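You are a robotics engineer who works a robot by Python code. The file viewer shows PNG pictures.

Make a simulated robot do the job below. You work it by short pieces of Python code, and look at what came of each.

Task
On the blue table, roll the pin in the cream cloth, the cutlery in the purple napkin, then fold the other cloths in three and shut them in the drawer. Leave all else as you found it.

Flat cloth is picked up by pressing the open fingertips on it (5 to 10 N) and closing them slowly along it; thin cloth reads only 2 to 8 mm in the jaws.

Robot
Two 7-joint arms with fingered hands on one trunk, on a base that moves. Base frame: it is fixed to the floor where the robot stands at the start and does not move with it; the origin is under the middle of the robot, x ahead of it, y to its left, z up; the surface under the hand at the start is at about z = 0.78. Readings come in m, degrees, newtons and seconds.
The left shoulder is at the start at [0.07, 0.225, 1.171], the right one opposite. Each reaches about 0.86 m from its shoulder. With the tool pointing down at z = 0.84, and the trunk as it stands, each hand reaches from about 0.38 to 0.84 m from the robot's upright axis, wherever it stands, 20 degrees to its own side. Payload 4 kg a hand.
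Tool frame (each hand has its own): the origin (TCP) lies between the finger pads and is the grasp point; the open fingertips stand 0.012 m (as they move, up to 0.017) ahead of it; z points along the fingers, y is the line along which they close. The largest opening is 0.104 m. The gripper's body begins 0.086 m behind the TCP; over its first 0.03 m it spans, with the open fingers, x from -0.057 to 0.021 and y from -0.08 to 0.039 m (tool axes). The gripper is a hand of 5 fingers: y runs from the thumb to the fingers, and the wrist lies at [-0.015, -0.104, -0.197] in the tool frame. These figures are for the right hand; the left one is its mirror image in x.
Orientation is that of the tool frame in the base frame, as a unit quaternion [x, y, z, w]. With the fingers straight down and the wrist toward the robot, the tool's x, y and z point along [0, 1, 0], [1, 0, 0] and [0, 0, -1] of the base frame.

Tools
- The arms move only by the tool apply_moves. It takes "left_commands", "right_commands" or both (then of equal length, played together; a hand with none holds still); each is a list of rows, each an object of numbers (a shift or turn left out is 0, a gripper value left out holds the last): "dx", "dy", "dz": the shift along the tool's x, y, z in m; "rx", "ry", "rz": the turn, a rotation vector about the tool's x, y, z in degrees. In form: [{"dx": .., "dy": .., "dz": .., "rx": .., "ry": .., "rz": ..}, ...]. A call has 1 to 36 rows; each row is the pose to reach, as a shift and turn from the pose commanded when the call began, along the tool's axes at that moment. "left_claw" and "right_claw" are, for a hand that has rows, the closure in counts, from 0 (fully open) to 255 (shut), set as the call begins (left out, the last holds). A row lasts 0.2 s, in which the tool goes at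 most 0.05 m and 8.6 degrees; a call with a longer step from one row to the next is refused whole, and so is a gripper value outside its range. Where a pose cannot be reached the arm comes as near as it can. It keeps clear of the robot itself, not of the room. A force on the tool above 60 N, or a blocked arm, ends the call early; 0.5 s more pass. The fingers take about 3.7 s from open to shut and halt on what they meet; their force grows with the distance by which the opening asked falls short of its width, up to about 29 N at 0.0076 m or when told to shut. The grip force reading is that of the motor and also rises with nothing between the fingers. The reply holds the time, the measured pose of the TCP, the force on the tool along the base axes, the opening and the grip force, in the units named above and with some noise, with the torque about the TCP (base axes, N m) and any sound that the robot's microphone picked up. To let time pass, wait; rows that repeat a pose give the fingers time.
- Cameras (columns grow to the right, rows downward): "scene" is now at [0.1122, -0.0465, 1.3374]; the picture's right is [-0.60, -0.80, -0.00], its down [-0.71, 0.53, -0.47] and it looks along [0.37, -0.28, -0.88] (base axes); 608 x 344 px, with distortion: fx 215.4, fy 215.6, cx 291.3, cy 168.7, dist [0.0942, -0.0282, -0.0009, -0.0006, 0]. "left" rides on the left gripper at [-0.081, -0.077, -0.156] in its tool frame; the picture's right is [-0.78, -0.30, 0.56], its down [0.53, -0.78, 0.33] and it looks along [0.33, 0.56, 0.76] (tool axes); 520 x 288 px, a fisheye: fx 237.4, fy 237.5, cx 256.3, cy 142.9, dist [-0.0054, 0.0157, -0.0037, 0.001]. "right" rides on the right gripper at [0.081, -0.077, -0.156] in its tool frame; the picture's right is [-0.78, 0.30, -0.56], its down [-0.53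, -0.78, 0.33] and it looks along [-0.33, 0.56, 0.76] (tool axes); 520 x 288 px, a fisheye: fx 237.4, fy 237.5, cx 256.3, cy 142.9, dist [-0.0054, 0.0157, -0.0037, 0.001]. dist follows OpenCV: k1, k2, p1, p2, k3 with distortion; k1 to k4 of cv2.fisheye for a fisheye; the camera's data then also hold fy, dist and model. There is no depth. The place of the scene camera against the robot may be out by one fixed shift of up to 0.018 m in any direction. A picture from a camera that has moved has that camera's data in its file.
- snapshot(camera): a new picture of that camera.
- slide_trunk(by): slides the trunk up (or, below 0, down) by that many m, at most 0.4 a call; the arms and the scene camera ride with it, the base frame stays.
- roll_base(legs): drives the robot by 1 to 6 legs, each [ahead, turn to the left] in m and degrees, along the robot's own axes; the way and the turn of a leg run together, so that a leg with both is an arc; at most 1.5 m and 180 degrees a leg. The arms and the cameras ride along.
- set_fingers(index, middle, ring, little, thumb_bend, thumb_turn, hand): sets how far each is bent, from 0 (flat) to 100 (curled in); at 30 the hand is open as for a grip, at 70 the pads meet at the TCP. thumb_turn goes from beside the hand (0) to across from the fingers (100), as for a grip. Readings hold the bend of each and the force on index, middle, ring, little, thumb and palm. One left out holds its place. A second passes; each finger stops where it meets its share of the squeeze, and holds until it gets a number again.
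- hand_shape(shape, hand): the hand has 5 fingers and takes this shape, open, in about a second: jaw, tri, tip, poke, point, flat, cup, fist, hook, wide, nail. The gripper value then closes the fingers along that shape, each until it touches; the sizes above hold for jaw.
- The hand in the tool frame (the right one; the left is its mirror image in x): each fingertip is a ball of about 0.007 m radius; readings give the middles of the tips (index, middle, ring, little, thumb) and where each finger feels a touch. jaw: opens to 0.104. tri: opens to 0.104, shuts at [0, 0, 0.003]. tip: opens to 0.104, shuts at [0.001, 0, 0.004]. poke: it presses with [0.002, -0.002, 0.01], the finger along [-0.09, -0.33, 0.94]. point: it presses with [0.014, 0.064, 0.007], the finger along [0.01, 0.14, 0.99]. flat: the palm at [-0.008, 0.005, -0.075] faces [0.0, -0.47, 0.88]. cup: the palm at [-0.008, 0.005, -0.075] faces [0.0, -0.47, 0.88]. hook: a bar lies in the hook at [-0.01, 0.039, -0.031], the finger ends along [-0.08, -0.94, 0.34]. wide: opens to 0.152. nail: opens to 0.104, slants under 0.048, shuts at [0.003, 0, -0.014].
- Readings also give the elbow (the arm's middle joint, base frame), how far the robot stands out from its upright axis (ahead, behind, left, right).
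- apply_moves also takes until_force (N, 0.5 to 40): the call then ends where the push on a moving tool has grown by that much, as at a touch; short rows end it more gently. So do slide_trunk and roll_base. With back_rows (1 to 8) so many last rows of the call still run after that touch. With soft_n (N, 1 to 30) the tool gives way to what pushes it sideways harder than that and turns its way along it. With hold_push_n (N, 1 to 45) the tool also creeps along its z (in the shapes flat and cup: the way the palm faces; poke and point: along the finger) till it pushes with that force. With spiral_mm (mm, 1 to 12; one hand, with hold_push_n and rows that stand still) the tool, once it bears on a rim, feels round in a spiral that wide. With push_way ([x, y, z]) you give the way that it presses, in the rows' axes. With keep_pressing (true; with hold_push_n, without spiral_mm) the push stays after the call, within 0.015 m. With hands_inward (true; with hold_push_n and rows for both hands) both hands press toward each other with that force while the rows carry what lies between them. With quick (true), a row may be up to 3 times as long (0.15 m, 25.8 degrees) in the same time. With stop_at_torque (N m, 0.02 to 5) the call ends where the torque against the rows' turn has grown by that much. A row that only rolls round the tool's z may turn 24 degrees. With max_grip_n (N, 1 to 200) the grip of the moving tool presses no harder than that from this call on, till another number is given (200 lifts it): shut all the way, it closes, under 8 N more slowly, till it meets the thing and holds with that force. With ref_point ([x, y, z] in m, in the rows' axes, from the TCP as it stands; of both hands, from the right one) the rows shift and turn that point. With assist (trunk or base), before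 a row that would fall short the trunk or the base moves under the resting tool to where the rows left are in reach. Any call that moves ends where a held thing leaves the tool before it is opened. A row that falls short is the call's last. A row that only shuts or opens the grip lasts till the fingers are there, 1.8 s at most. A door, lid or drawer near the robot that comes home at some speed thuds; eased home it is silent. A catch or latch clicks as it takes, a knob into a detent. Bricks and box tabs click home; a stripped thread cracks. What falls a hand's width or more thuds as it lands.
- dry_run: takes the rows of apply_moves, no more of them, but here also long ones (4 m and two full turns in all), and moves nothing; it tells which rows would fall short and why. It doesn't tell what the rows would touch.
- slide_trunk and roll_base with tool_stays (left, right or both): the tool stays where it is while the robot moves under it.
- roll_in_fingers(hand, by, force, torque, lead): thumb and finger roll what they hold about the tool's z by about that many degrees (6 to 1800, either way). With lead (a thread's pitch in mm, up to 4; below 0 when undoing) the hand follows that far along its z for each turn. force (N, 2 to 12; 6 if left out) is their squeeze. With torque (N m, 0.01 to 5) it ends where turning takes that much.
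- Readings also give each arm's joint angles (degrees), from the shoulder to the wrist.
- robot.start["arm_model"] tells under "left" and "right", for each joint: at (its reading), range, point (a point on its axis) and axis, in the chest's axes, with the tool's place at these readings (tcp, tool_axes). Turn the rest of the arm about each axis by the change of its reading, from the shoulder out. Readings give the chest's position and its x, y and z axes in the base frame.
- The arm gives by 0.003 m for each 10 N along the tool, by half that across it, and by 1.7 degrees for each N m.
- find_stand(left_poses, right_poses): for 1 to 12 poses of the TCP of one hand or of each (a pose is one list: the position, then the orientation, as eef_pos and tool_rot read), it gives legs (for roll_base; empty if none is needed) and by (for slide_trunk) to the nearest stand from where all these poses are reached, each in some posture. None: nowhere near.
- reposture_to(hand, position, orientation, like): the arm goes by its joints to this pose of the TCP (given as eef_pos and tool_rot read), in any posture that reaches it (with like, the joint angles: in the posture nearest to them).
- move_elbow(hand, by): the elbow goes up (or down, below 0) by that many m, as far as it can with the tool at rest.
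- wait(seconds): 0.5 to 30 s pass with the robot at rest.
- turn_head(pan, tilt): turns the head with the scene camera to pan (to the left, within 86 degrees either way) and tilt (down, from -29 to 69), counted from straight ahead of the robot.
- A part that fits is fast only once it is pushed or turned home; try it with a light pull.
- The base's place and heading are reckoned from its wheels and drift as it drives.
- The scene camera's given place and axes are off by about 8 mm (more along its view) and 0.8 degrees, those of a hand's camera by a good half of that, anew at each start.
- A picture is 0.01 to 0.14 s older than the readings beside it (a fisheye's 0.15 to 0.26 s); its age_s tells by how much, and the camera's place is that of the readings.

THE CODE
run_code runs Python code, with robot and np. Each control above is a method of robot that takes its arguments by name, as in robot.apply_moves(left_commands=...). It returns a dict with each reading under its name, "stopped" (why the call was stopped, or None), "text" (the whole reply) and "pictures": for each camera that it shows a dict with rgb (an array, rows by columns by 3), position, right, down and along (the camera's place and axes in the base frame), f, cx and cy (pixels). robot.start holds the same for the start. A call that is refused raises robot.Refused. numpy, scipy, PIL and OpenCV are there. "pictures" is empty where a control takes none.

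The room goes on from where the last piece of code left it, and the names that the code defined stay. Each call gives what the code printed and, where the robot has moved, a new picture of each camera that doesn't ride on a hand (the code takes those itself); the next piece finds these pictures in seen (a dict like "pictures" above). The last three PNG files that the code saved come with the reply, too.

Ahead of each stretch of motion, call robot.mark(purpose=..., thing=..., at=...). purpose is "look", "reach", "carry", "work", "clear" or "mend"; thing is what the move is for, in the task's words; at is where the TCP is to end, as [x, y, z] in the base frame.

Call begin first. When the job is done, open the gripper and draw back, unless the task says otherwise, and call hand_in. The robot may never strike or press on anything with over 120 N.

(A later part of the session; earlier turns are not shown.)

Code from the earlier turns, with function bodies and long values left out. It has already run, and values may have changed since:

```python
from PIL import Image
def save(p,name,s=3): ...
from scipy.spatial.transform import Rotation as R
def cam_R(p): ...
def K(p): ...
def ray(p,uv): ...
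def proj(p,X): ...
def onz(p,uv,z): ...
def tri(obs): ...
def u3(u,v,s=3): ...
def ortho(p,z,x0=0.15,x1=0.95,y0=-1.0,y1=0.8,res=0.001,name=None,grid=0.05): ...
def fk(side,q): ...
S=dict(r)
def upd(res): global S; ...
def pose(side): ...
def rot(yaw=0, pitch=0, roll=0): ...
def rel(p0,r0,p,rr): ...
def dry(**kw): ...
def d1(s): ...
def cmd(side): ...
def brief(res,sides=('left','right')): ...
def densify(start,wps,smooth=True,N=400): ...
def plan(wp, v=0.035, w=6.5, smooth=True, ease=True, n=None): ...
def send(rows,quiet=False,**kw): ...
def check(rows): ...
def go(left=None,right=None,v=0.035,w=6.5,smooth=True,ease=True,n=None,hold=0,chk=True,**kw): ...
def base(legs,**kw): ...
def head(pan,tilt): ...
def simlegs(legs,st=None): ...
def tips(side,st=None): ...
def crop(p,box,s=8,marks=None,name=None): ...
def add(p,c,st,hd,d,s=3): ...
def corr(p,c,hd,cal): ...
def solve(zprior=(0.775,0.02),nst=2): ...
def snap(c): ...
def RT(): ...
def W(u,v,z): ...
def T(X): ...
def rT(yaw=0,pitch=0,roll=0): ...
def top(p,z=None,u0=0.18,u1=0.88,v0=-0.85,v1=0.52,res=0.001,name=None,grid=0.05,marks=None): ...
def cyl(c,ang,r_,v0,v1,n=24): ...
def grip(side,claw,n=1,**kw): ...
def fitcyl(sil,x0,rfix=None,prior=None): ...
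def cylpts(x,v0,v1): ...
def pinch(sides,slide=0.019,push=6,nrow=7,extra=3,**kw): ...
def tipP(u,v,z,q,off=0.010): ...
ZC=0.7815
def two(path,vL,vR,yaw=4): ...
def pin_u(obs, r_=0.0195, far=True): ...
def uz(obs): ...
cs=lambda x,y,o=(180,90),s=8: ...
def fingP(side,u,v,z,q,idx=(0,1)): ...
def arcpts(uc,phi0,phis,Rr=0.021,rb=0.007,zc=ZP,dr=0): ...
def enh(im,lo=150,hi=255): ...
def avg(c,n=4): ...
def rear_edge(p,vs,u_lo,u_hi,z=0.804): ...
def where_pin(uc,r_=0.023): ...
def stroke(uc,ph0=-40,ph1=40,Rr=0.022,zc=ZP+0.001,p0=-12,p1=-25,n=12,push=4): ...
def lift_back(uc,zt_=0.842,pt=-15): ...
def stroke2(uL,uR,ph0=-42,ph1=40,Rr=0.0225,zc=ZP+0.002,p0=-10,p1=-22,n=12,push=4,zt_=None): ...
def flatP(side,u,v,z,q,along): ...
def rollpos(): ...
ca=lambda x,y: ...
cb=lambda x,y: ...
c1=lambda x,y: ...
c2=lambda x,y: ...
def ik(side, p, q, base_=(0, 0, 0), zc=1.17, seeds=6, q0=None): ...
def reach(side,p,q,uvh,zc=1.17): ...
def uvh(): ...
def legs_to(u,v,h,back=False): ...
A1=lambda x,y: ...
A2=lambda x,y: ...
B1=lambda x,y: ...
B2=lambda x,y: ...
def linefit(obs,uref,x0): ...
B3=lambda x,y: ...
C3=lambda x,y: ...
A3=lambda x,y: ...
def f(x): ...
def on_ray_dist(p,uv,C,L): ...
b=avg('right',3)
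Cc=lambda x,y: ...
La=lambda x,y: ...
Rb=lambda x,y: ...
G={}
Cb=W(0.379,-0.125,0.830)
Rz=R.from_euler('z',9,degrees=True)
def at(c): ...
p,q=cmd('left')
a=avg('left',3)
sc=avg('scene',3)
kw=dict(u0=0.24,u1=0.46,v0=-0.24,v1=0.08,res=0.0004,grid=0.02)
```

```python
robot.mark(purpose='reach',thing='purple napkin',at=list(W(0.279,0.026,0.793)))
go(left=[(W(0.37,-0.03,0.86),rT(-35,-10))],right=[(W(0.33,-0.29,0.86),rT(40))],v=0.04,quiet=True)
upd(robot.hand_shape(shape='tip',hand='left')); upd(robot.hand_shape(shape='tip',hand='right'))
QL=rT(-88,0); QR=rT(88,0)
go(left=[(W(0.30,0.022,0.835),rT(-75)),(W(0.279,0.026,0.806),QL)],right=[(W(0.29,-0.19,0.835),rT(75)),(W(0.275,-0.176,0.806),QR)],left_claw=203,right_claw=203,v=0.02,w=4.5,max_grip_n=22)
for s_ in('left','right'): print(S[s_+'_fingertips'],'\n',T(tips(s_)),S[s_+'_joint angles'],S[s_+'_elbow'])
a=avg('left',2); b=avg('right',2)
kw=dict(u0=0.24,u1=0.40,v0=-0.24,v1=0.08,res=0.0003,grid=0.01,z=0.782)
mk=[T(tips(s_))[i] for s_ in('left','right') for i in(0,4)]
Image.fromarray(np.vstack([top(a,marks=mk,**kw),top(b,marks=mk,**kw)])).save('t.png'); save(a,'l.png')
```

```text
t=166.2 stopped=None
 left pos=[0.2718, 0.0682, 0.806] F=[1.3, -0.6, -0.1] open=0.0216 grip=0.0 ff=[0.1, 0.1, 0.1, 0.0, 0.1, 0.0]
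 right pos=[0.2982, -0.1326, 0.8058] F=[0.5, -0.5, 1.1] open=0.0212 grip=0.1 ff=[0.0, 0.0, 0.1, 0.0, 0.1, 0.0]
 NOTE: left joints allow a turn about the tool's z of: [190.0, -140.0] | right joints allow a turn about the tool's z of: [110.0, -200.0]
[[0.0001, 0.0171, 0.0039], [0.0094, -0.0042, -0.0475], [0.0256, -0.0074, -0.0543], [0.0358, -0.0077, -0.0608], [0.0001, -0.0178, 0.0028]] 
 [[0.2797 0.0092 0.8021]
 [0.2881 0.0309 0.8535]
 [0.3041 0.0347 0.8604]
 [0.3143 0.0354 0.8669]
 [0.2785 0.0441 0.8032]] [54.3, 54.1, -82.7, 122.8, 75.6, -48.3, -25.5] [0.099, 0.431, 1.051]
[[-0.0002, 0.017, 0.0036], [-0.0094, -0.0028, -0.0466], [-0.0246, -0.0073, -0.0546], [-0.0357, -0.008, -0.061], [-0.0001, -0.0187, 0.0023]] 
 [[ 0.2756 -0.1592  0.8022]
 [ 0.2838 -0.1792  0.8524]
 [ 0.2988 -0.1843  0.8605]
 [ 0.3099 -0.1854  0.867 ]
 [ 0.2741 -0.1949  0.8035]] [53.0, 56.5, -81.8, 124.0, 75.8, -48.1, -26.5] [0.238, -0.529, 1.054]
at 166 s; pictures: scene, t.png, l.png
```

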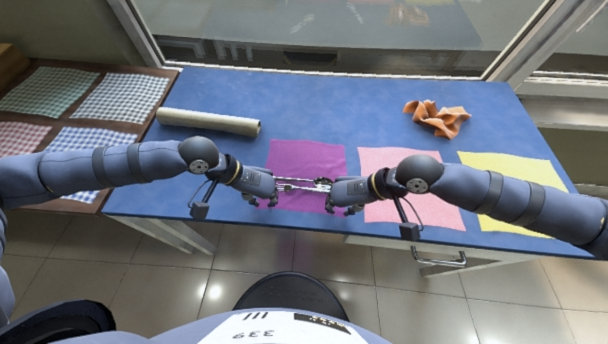

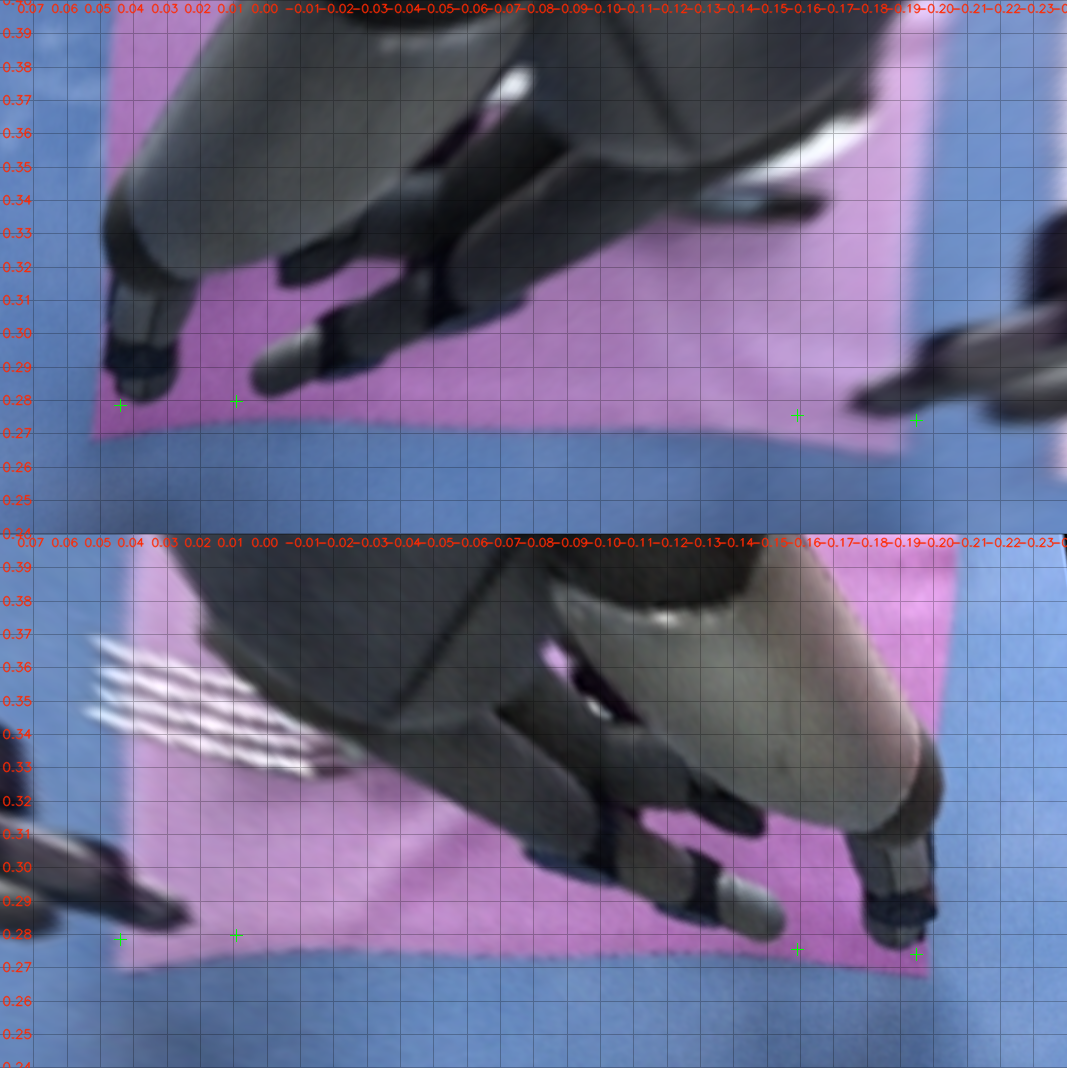

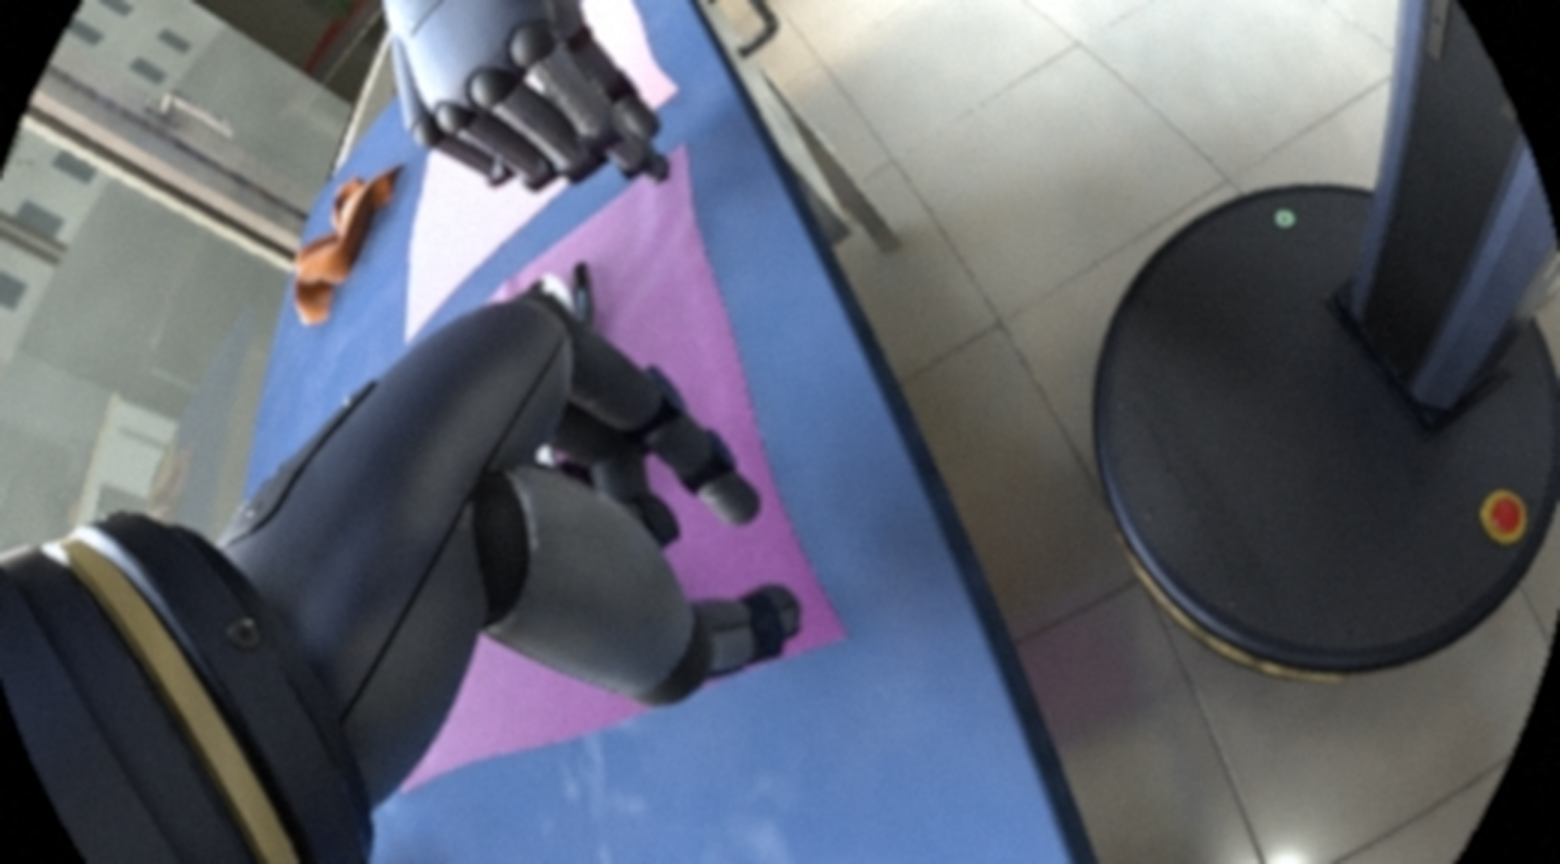

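```python
QL=rT(-86,1.7); QR=rT(86,1.7)
PL=np.array([0.2795,0.027]); PR=np.array([0.278,-0.174])
rows={'left':[(W(*PL,z),QL) for z in (0.800,0.796,0.7935)],'right':[(W(*PR,z),QR) for z in (0.800,0.796,0.7935)]}
for s_ in rows: rows[s_]+=[rows[s_][-1]]*4
send({s_:rows[s_][:3] for s_ in rows},quiet=True)
send({s_:rows[s_][3:] for s_ in rows},hold_push_n=6)
robot.mark(purpose='work',thing='purple napkin',at=list(W(0.378,0.016,0.815)))
pinch(['left','right'],slide=0.010,nrow=4,extra=3,max_grip_n=22)
for s_ in('left','right'): print(T(tips(s_))[[0,4]])
a=snap('left'); b=snap('right')
Image.fromarray(np.hstack([crop(a,(150,20,330,260),4),crop(b,(190,20,370,260),4)])).save('l.png')
```

```text
t=168.4 stopped=None
 left pos=[0.2723, 0.0683, 0.793] F=[-0.6, 0.6, 6.6] open=0.0205 grip=0.0 ff=[0.1, 0.0, 0.0, 0.0, 1.7, 0.1]
 right pos=[0.3007, -0.1301, 0.7922] F=[0.8, -1.6, 5.7] open=0.0243 grip=0.8 ff=[0.1, 0.0, 0.0, 0.1, 1.9, 0.0]
 NOTE: left joints allow a turn about the tool's z of: [220.0, -110.0] | right joints allow a turn about the tool's z of: [140.0, -220.0]
t=169.6 stopped=stopped in row 4 (right hand): the held thing left the tool; the commanded pose is now the measured one
 left pos=[0.2736, 0.0641, 0.7935] F=[-1.6, 0.7, 0.4] open=0.0000 grip=3.1 ff=[0.0, 0.1, 0.0, 0.1, 0.1, 0.0]
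 right pos=[0.3, -0.1238, 0.7918] F=[0.5, -0.6, 5.1] open=0.0045 grip=0.1 ff=[1.5, 0.1, 0.1, 0.0, 1.0, 0.1]
 NOTE: left joints allow a turn about the tool's z of: [220.0, -110.0] | right joints allow a turn about the tool's z of: [140.0, -220.0] | stopped in row 4 (right hand): the held thing left the tool; the commanded pose is now the measured one
[[0.2798 0.0141 0.7888]
 [0.2806 0.0286 0.7885]]
[[ 0.2774 -0.1584  0.7884]
 [ 0.2771 -0.1735  0.7894]]
at 170 s; pictures: scene, l.png
```

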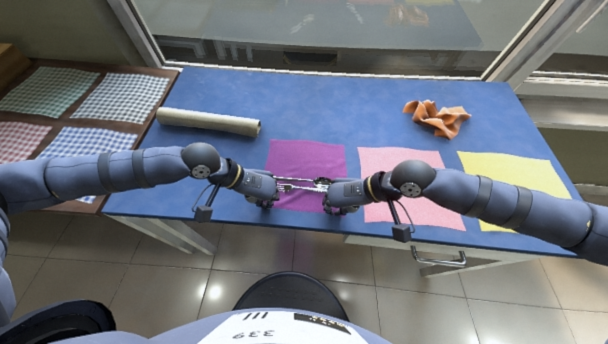

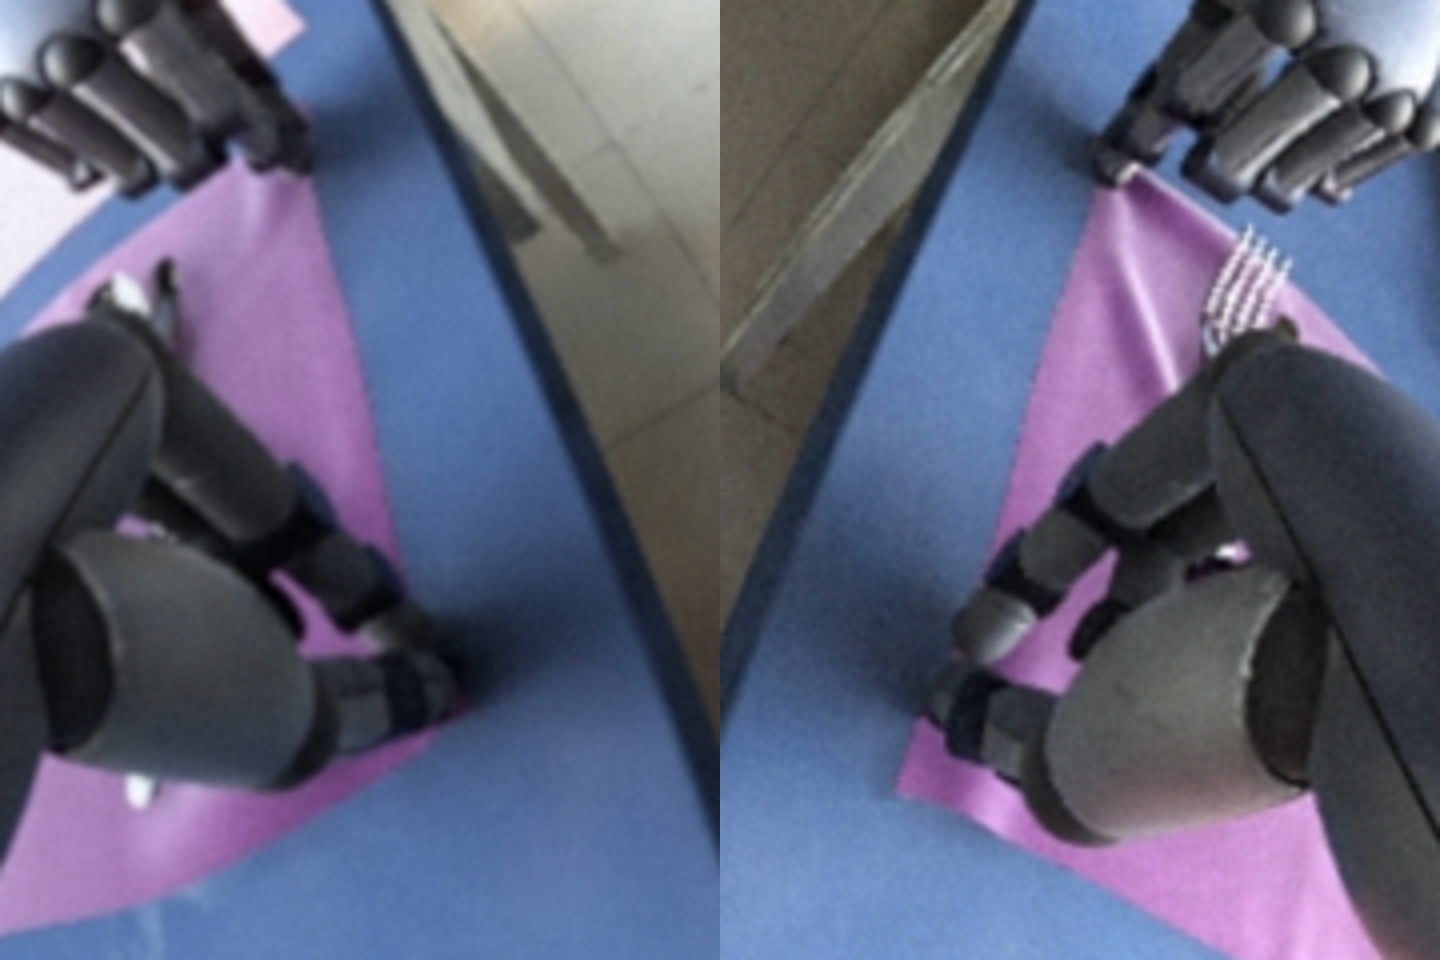

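```python
pinch(['left','right'],slide=0.002,nrow=2,extra=3,max_grip_n=22)
pL,qL=cmd('left'); pR,qR=cmd('right')
go(left=[(pL+W(0.005,0,0.022),qL)],right=[(pR+W(0.005,0,0.022),qR)],v=0.008)
for s_ in('left','right'): print(S[s_+'_fingertips'][0],S[s_+'_fingertips'][4])
a=snap('left'); b=snap('right')
Image.fromarray(np.hstack([crop(a,(150,20,330,260),4),crop(b,(190,20,370,260),4)])).save('l.png')
```

```text
t=171.1 stopped=None
 left pos=[0.2738, 0.062, 0.7929] F=[-1.1, 2.0, 4.6] open=0.0000 grip=21.8 ff=[0.1, 0.1, 0.0, 0.1, 2.7, 0.1]
 right pos=[0.2998, -0.1221, 0.792] F=[0.3, -0.8, 5.7] open=0.0000 grip=21.9 ff=[0.0, 0.0, 0.0, 0.0, 0.1, 0.1]
 NOTE: left joints allow a turn about the tool's z of: [220.0, -140.0] | right joints allow a turn about the tool's z of: [140.0, -220.0]
t=172.6 stopped=None
 left pos=[0.2792, 0.0634, 0.8126] F=[-0.5, 0.2, -1.0] open=0.0000 grip=21.8 ff=[0.1, 0.1, 0.0, 0.0, 0.0, 0.0]
 right pos=[0.3058, -0.1221, 0.8112] F=[0.1, -1.4, -0.9] open=0.0000 grip=3.2 ff=[0.0, 0.0, 0.1, 0.0, 0.1, 0.0]
 NOTE: left joints allow a turn about the tool's z of: [190.0, -130.0] | right joints allow a turn about the tool's z of: [130.0, -190.0]
[-0.0014, 0.006, 0.0056] [-0.0008, -0.0071, 0.0038]
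[0.0028, 0.0029, 0.0035] [-0.0011, -0.0053, 0.004]
at 173 s; pictures: scene, l.png
```

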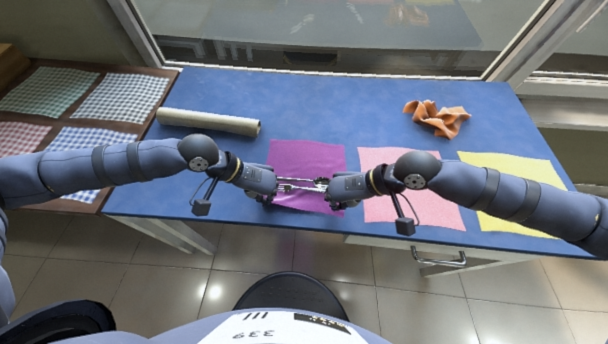

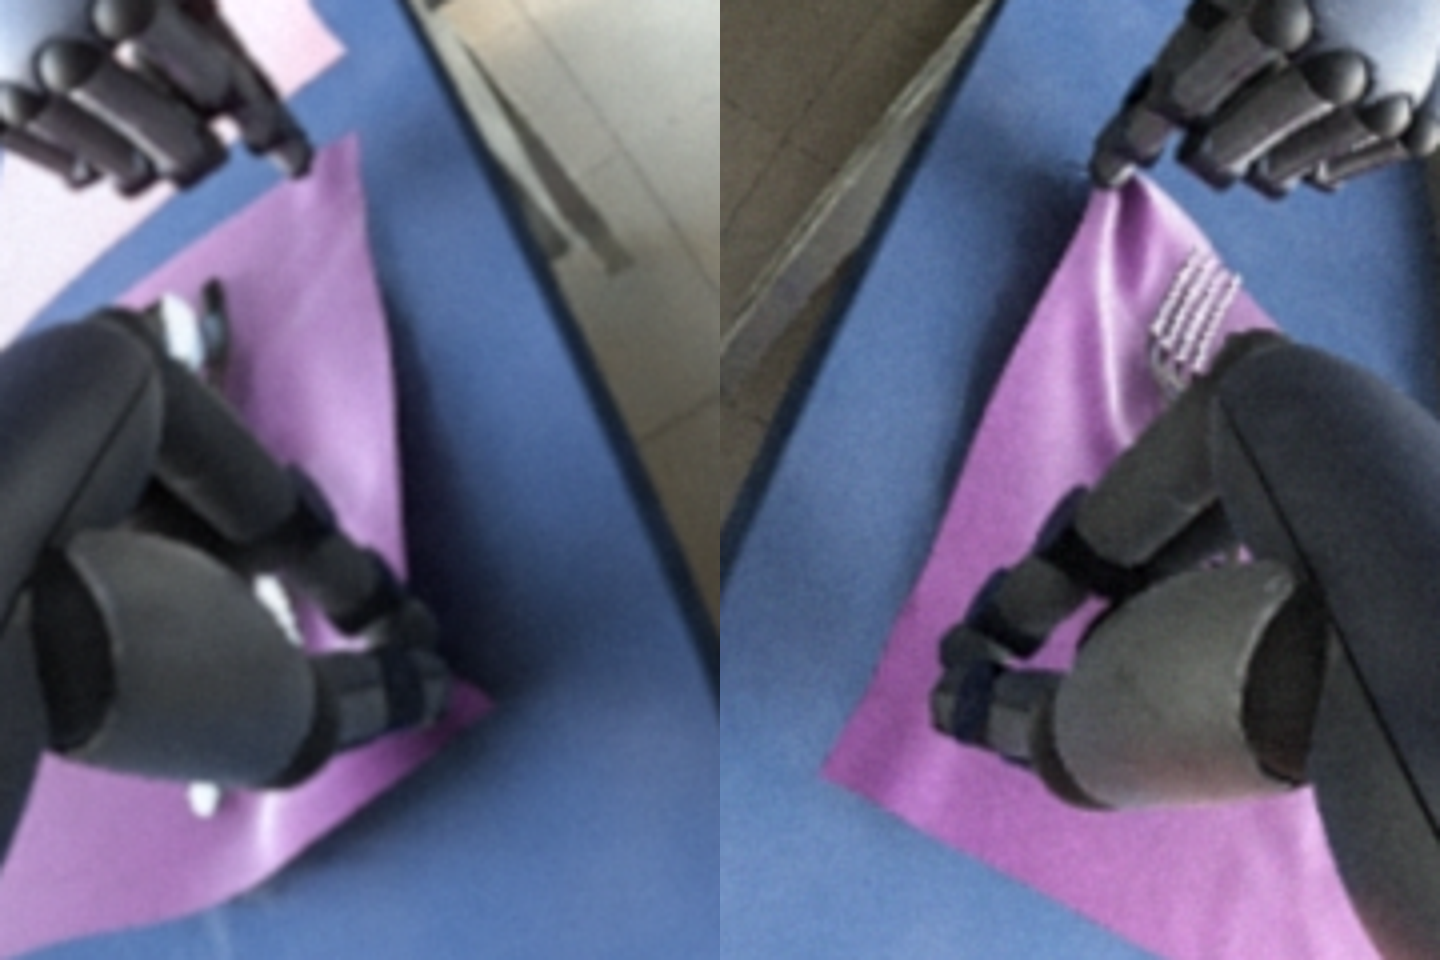

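```python
robot.mark(purpose='mend',thing='purple napkin',at=list(W(0.279,-0.168,0.793)))
b=avg('right',2)
print(T(onz(b,[cs(822-720,772,(190,20),4),cs(870-720,700,(190,20),4),cs(930-720,560,(190,20),4)],0.781)))
PR=np.array([0.2805,-0.168])
send({'right':[(W(*PR,z),QR) for z in (0.810,0.808,0.805,0.802,0.799,0.796,0.7935)]},right_claw=170,quiet=True)
send({'right':[(W(*PR,0.7935),QR)]*4},hold_push_n=7)
print(T(tips('right'))[[0,4]])
b=snap('right'); B=crop(b,(190,20,370,260),4)
pinch(['right'],slide=0.013,nrow=6,extra=3,push=7,max_grip_n=22)
b=snap('right')
Image.fromarray(np.hstack([B,crop(b,(190,20,370,260),4)])).save('l.png')
```

```text
[[ 0.2696 -0.1917  0.781 ]
 [ 0.2753 -0.1717  0.781 ]
 [ 0.2791 -0.1319  0.781 ]]
t=175.8 stopped=None
 right pos=[0.303, -0.1244, 0.7931] F=[0.0, -1.7, 9.5] open=0.0328 grip=0.0 ff=[0.0, 0.0, 0.1, 0.1, 7.8, 0.1]
 NOTE: right joints allow a turn about the tool's z of: [110.0, -210.0]
[[ 0.2828 -0.1456  0.7901]
 [ 0.2783 -0.1948  0.7881]]
t=178.1 stopped=None
 right pos=[0.3022, -0.1118, 0.7933] F=[-0.7, -1.1, 5.4] open=0.0000 grip=22.4 ff=[0.0, 0.0, 0.1, 0.1, 4.1, 0.0]
 NOTE: right joints allow a turn about the tool's z of: [110.0, -200.0]
at 178 s; pictures: scene, l.png
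```

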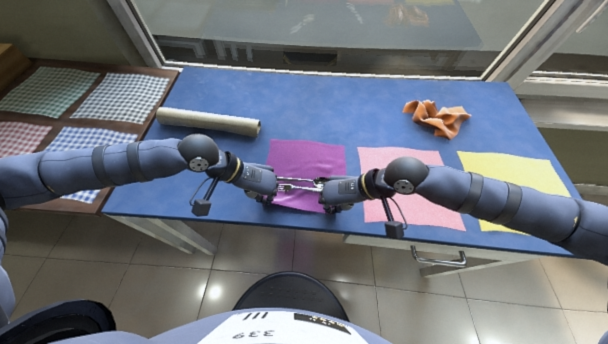

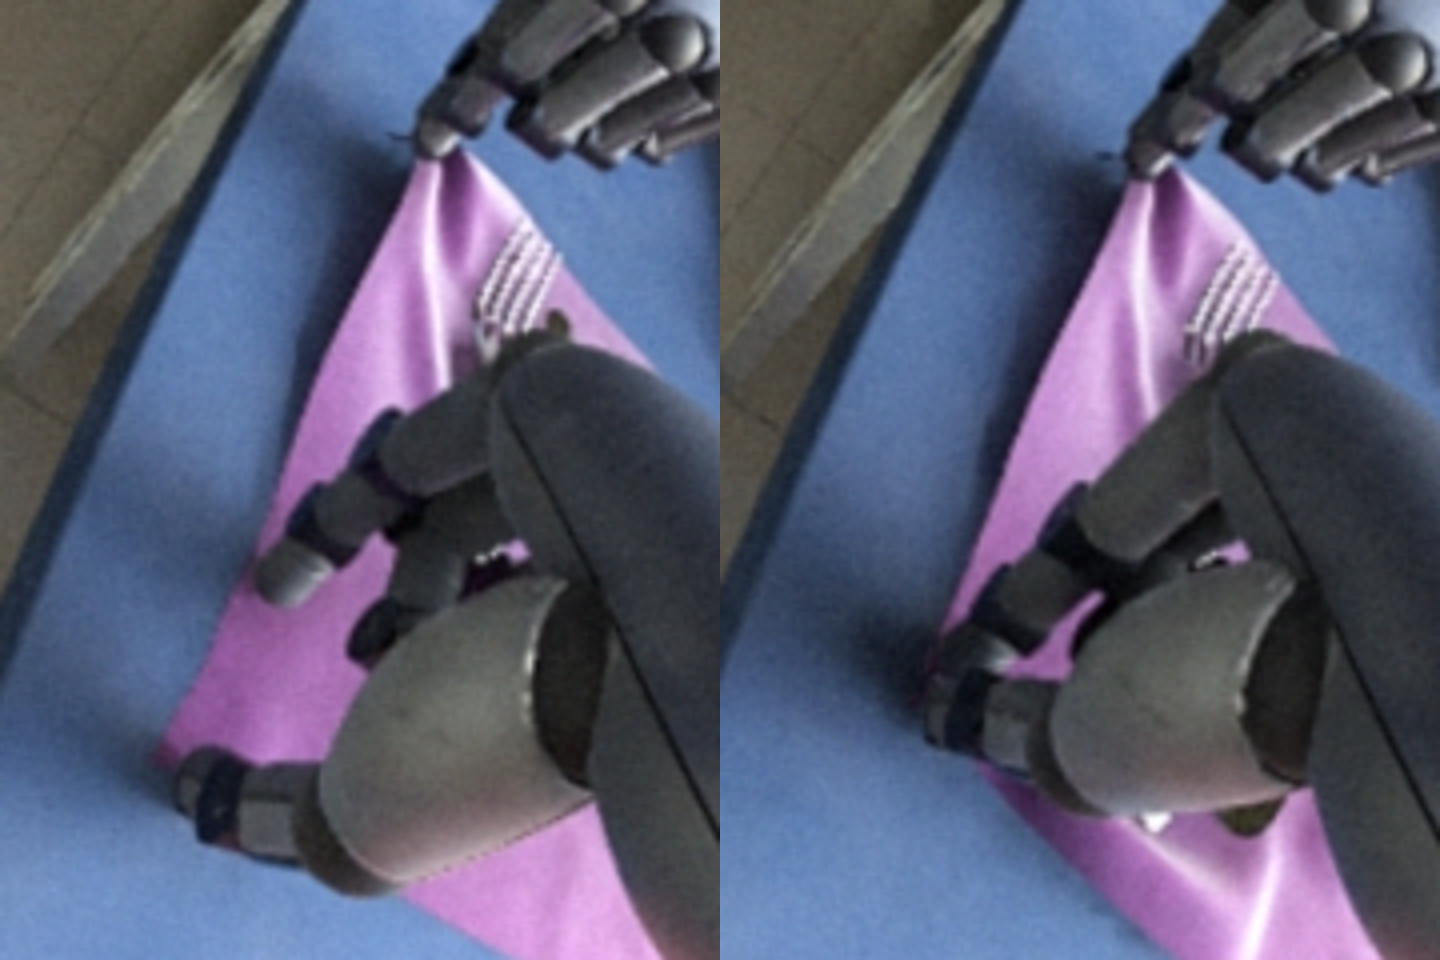

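```python
robot.mark(purpose='work',thing='purple napkin',at=list(W(0.378,0.02,0.815)))
def lean(q,deg): return R.from_rotvec(RT().apply([0,1,0])*np.radians(deg))*q   # deg>0: hand leans forward (z points back)
print(T(S['left_eef_pos']),T(S['right_eef_pos']))
def lat(path,vL,vR,qL,qR): return dict(left=[tipP(u,vL,ZC+h,lean(qL,l),0.008) for u,h,l in path],right=[tipP(u,vR,ZC+h,lean(qR,l),0.008) for u,h,l in path])
go(**lat([(0.288,0.026,3),(0.308,0.043,12)],0.022,-0.160,QL,QR),v=0.012)
a=snap('left'); b=snap('right'); sc=snap('scene')
Image.fromarray(np.hstack([crop(a,(150,20,330,260),4),crop(b,(190,20,370,260),4)])).save('l.png'); crop(sc,(220,130,400,240),8,None,'c.png');
```

```text
[0.2852 0.0203 0.8123] [ 0.2818 -0.1562  0.7933]
t=180.0 stopped=None
 left pos=[0.3031, 0.0694, 0.8319] F=[-1.4, 0.2, -1.3] open=0.0000 grip=22.6 ff=[0.0, 0.0, 0.0, 0.0, 0.0, 0.0]
 right pos=[0.33, -0.1116, 0.8315] F=[-0.2, -1.4, 1.3] open=0.0000 grip=22.1 ff=[0.1, 0.0, 0.0, 0.0, 0.0, 0.0]
 NOTE: left joints allow a turn about the tool's z of: [160.0, -170.0] | right joints allow a turn about the tool's z of: [170.0, -160.0]
at 180 s; pictures: scene, l.png, c.png
```

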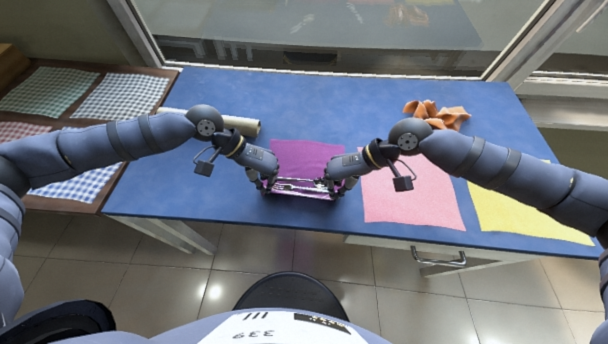

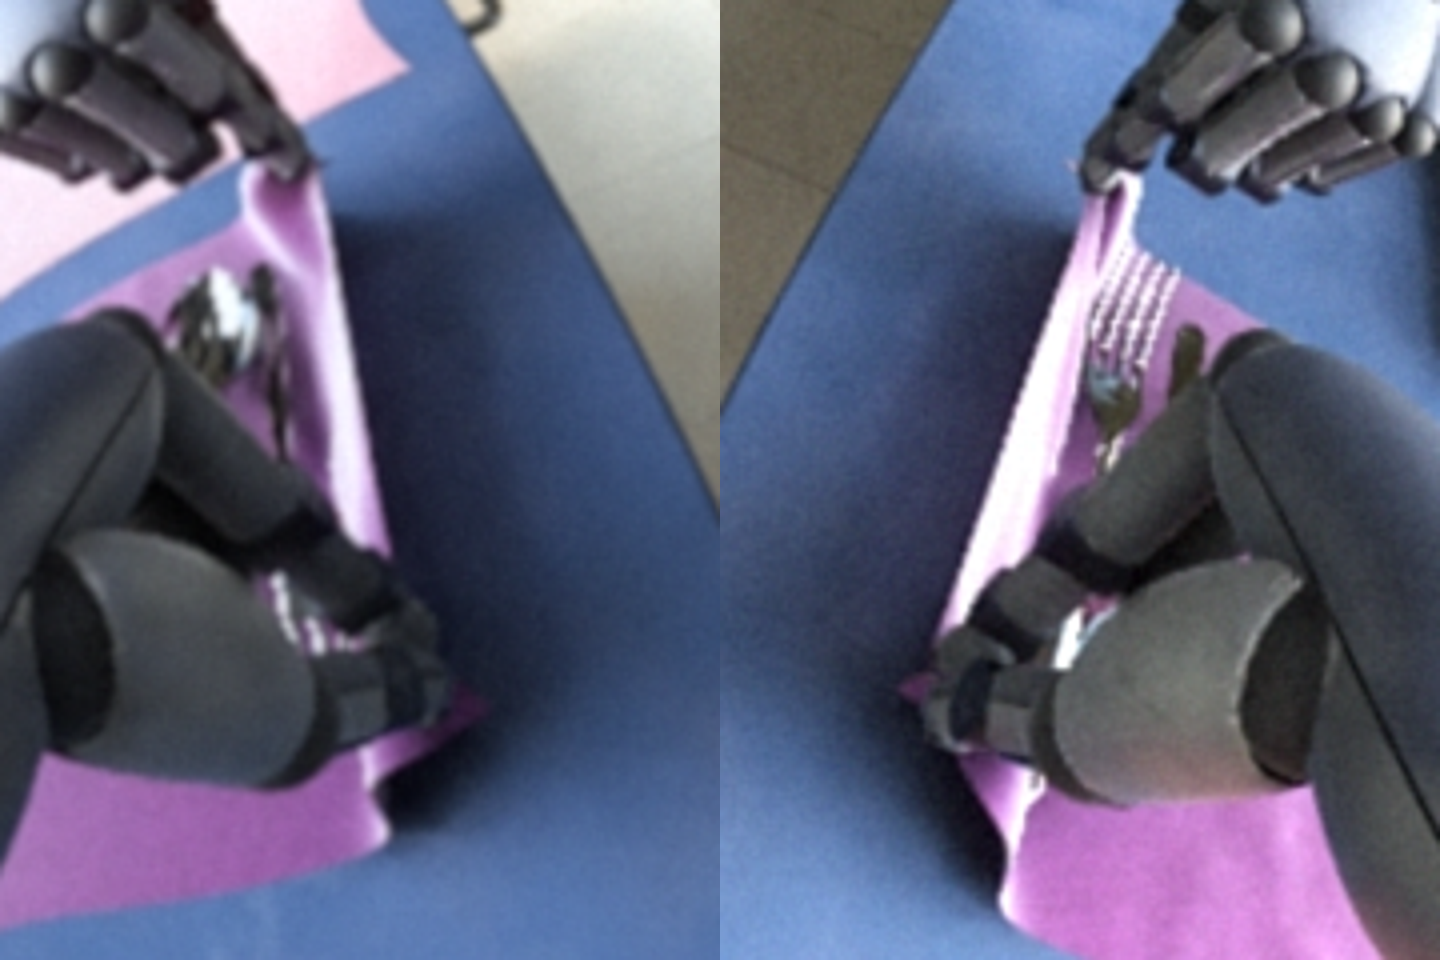

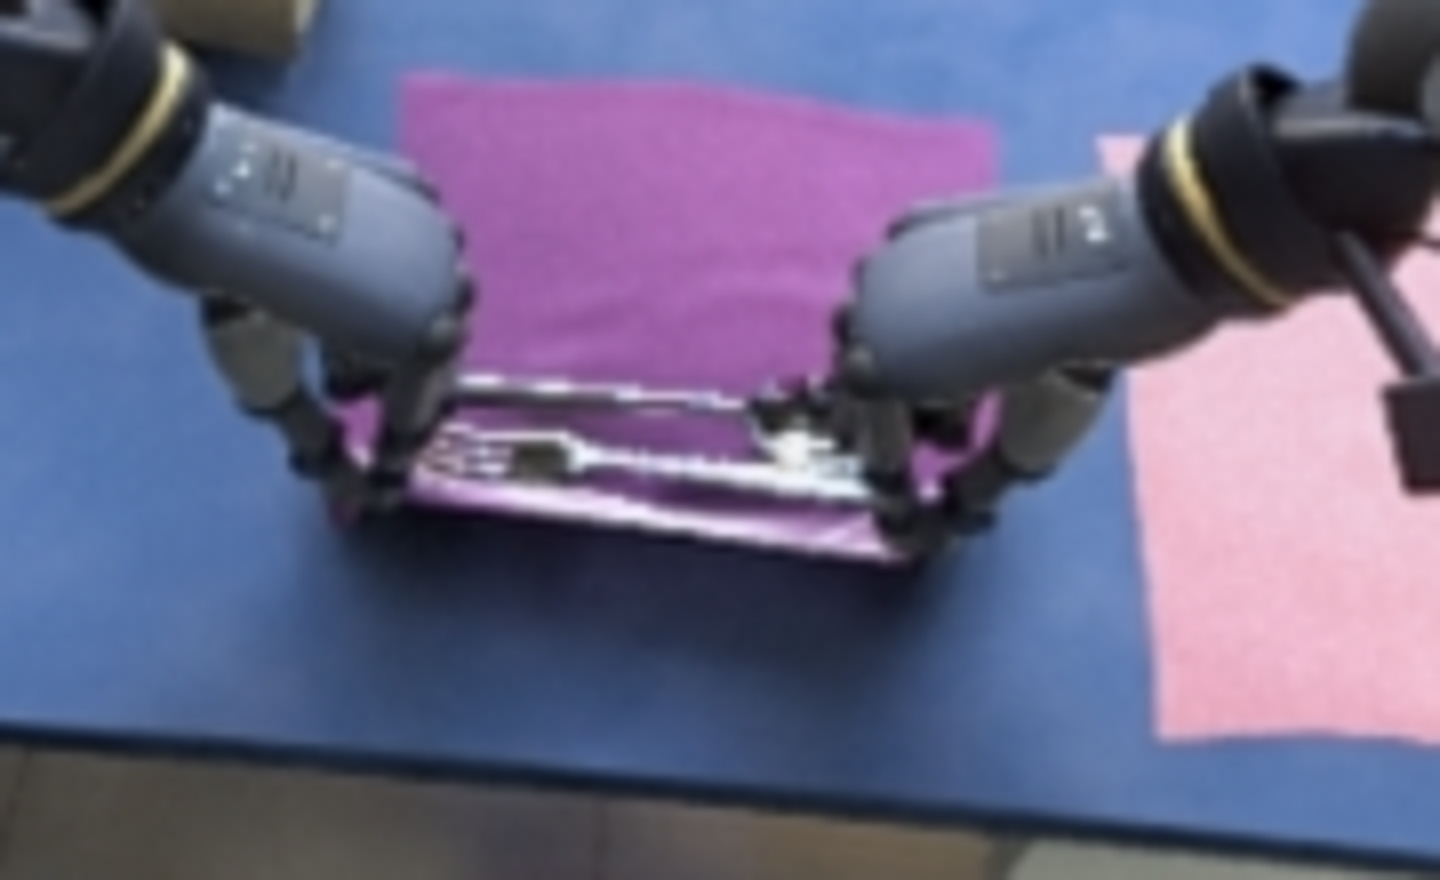

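```python
go(**lat([(0.335,0.048,22),(0.362,0.040,33),(0.381,0.025,42)],0.023,-0.161,QL,QR),v=0.012,w=4)
sc=snap('scene'); A=crop(sc,(220,130,400,220),8)
robot.mark(purpose='clear',thing='purple napkin',at=list(W(0.40,0.04,0.85)))
rows={}
for s_,v0,sg,q in(('left',0.023,1,QL),('right',-0.161,-1,QR)):
    rows[s_]=[tipP(u,v0+sg*dv,ZC+h,lean(q,42),0.008) for u,dv,h in [(0.382,0.002,0.025),(0.384,0.005,0.025),(0.386,0.008,0.025),(0.389,0.011,0.027),(0.393,0.013,0.033),(0.398,0.014,0.045),(0.403,0.014,0.06),(0.405,0.014,0.068)]]
send(rows,left_claw=185,right_claw=185)
a=snap('left'); b=snap('right'); sc=snap('scene')
Image.fromarray(np.hstack([crop(a,(150,20,400,280),3),crop(b,(120,20,370,280),3)])).save('l.png'); Image.fromarray(np.vstack([A,crop(sc,(220,130,400,220),8)])).save('c.png')
```

```text
t=182.6 stopped=None
 left pos=[0.3785, 0.082, 0.8118] F=[0.9, 0.9, -3.4] open=0.0000 grip=21.4 ff=[0.0, 0.1, 0.1, 0.0, 0.0, 0.1]
 right pos=[0.4057, -0.1014, 0.8116] F=[0.5, -2.4, 2.2] open=0.0000 grip=22.5 ff=[0.1, 0.0, 0.0, 0.1, 0.0, 0.0]
 NOTE: left joints allow a turn about the tool's z of: [40.0, -190.0] | right joints allow a turn about the tool's z of: [190.0, -40.0]
t=184.7 stopped=None
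 left pos=[0.4006, 0.0996, 0.8549] F=[-0.2, 0.1, -3.8] open=0.0290 grip=0.0 ff=[0.0, 0.1, 0.0, 0.0, 0.0, 0.0]
 right pos=[0.4324, -0.1113, 0.8548] F=[1.5, -2.3, 0.5] open=0.0299 grip=0.0 ff=[0.0, 0.1, 0.0, 0.0, 0.1, 0.0]
 NOTE: left joints allow a turn about the tool's z of: [30.0, -180.0] | right joints allow a turn about the tool's z of: [180.0, -30.0]
at 185 s; pictures: scene, l.png, c.png
```

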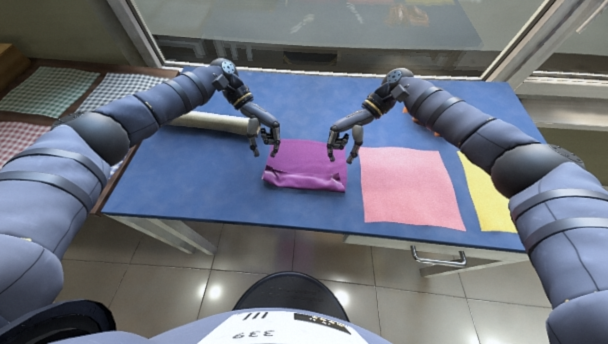

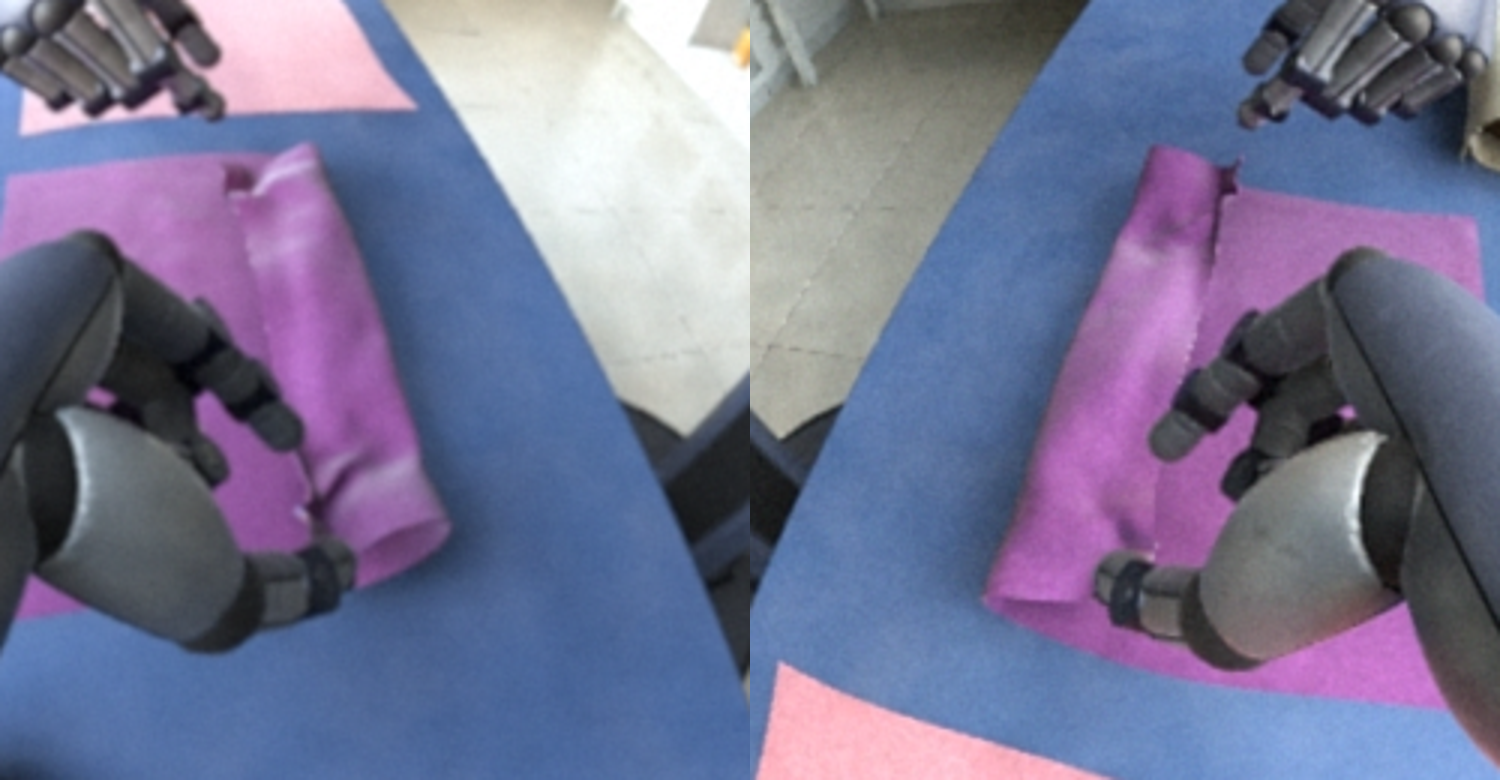

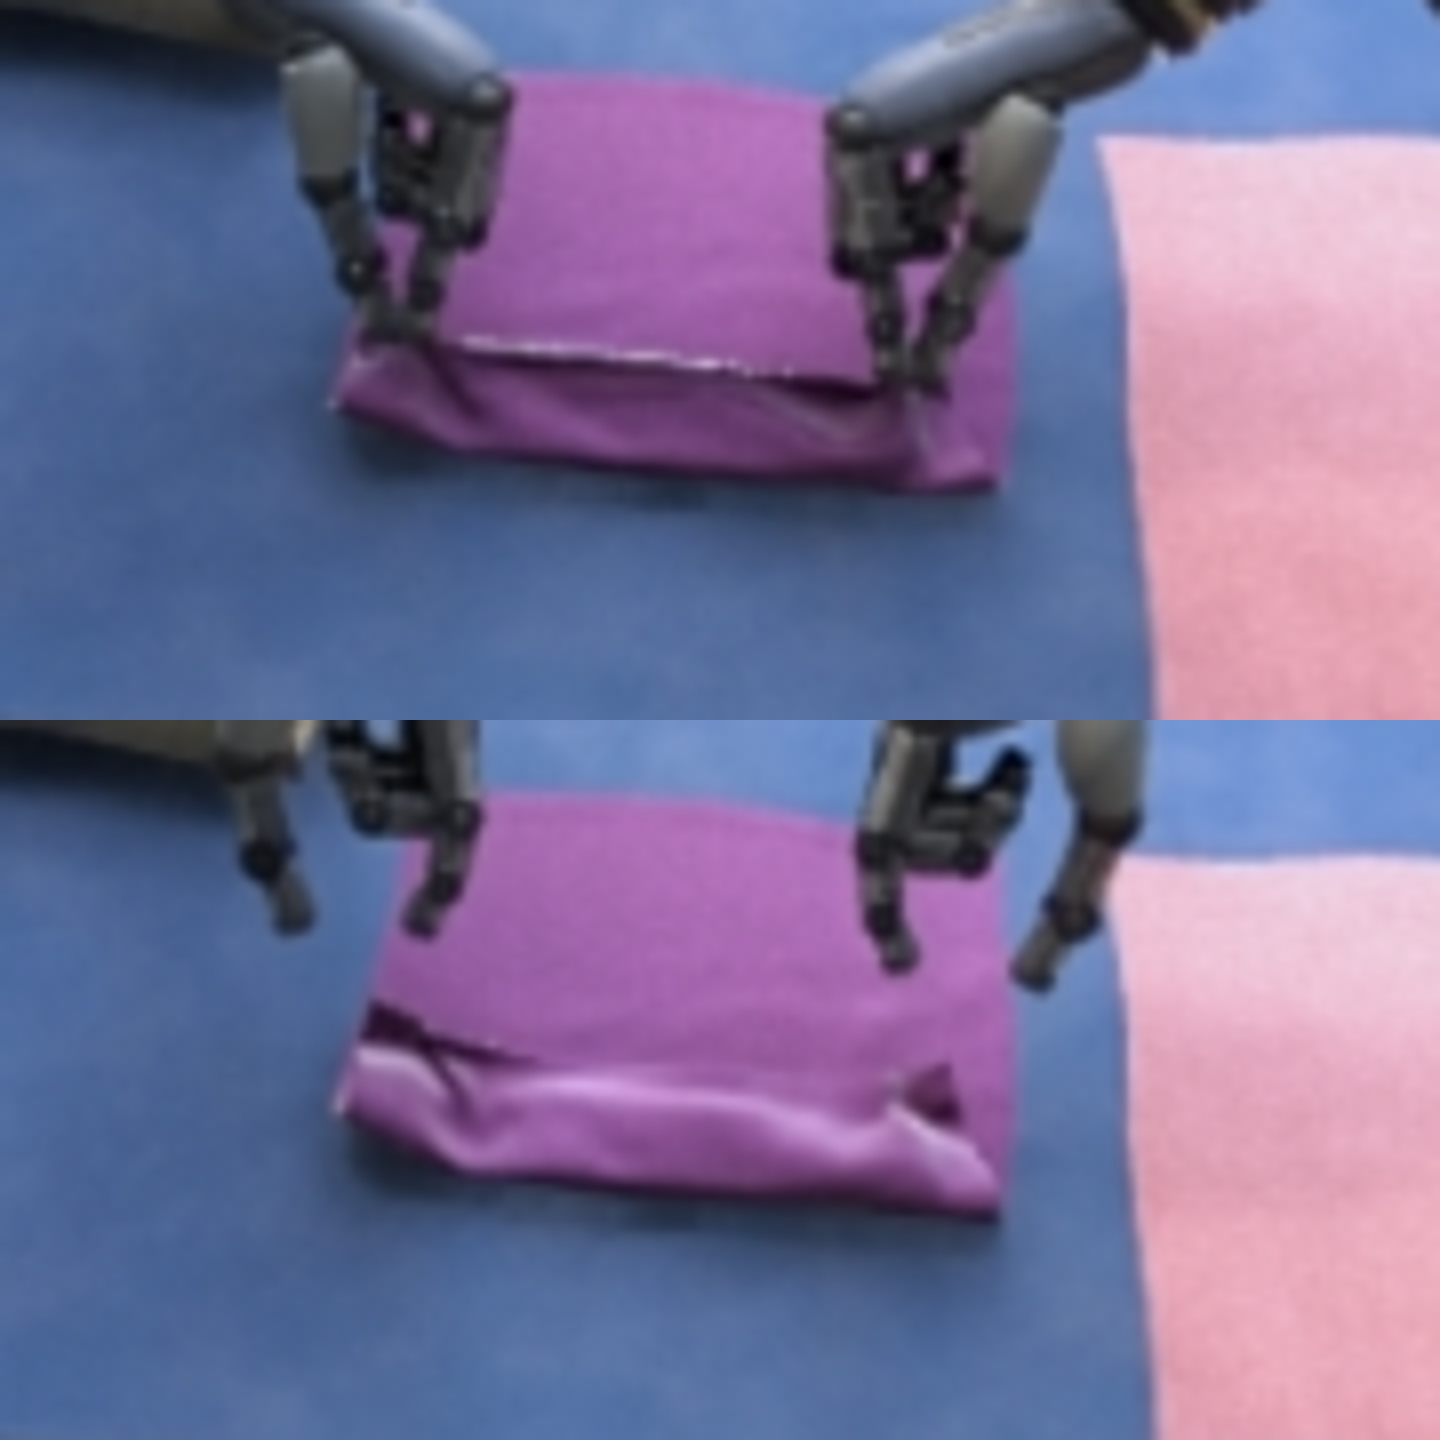

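```python
a=avg('left',2); b=avg('right',2); sc=avg('scene',3)
kw=dict(u0=0.28,u1=0.56,v0=-0.24,v1=0.10,res=0.00045,grid=0.02,z=0.782)
Image.fromarray(np.vstack([np.hstack([top(a,**kw),top(b,**kw)]),np.hstack([top(sc,**kw),top(sc,**dict(kw,z=0.795))])])).save('t.png')
```

```text
at 185 s; pictures: t.png
```

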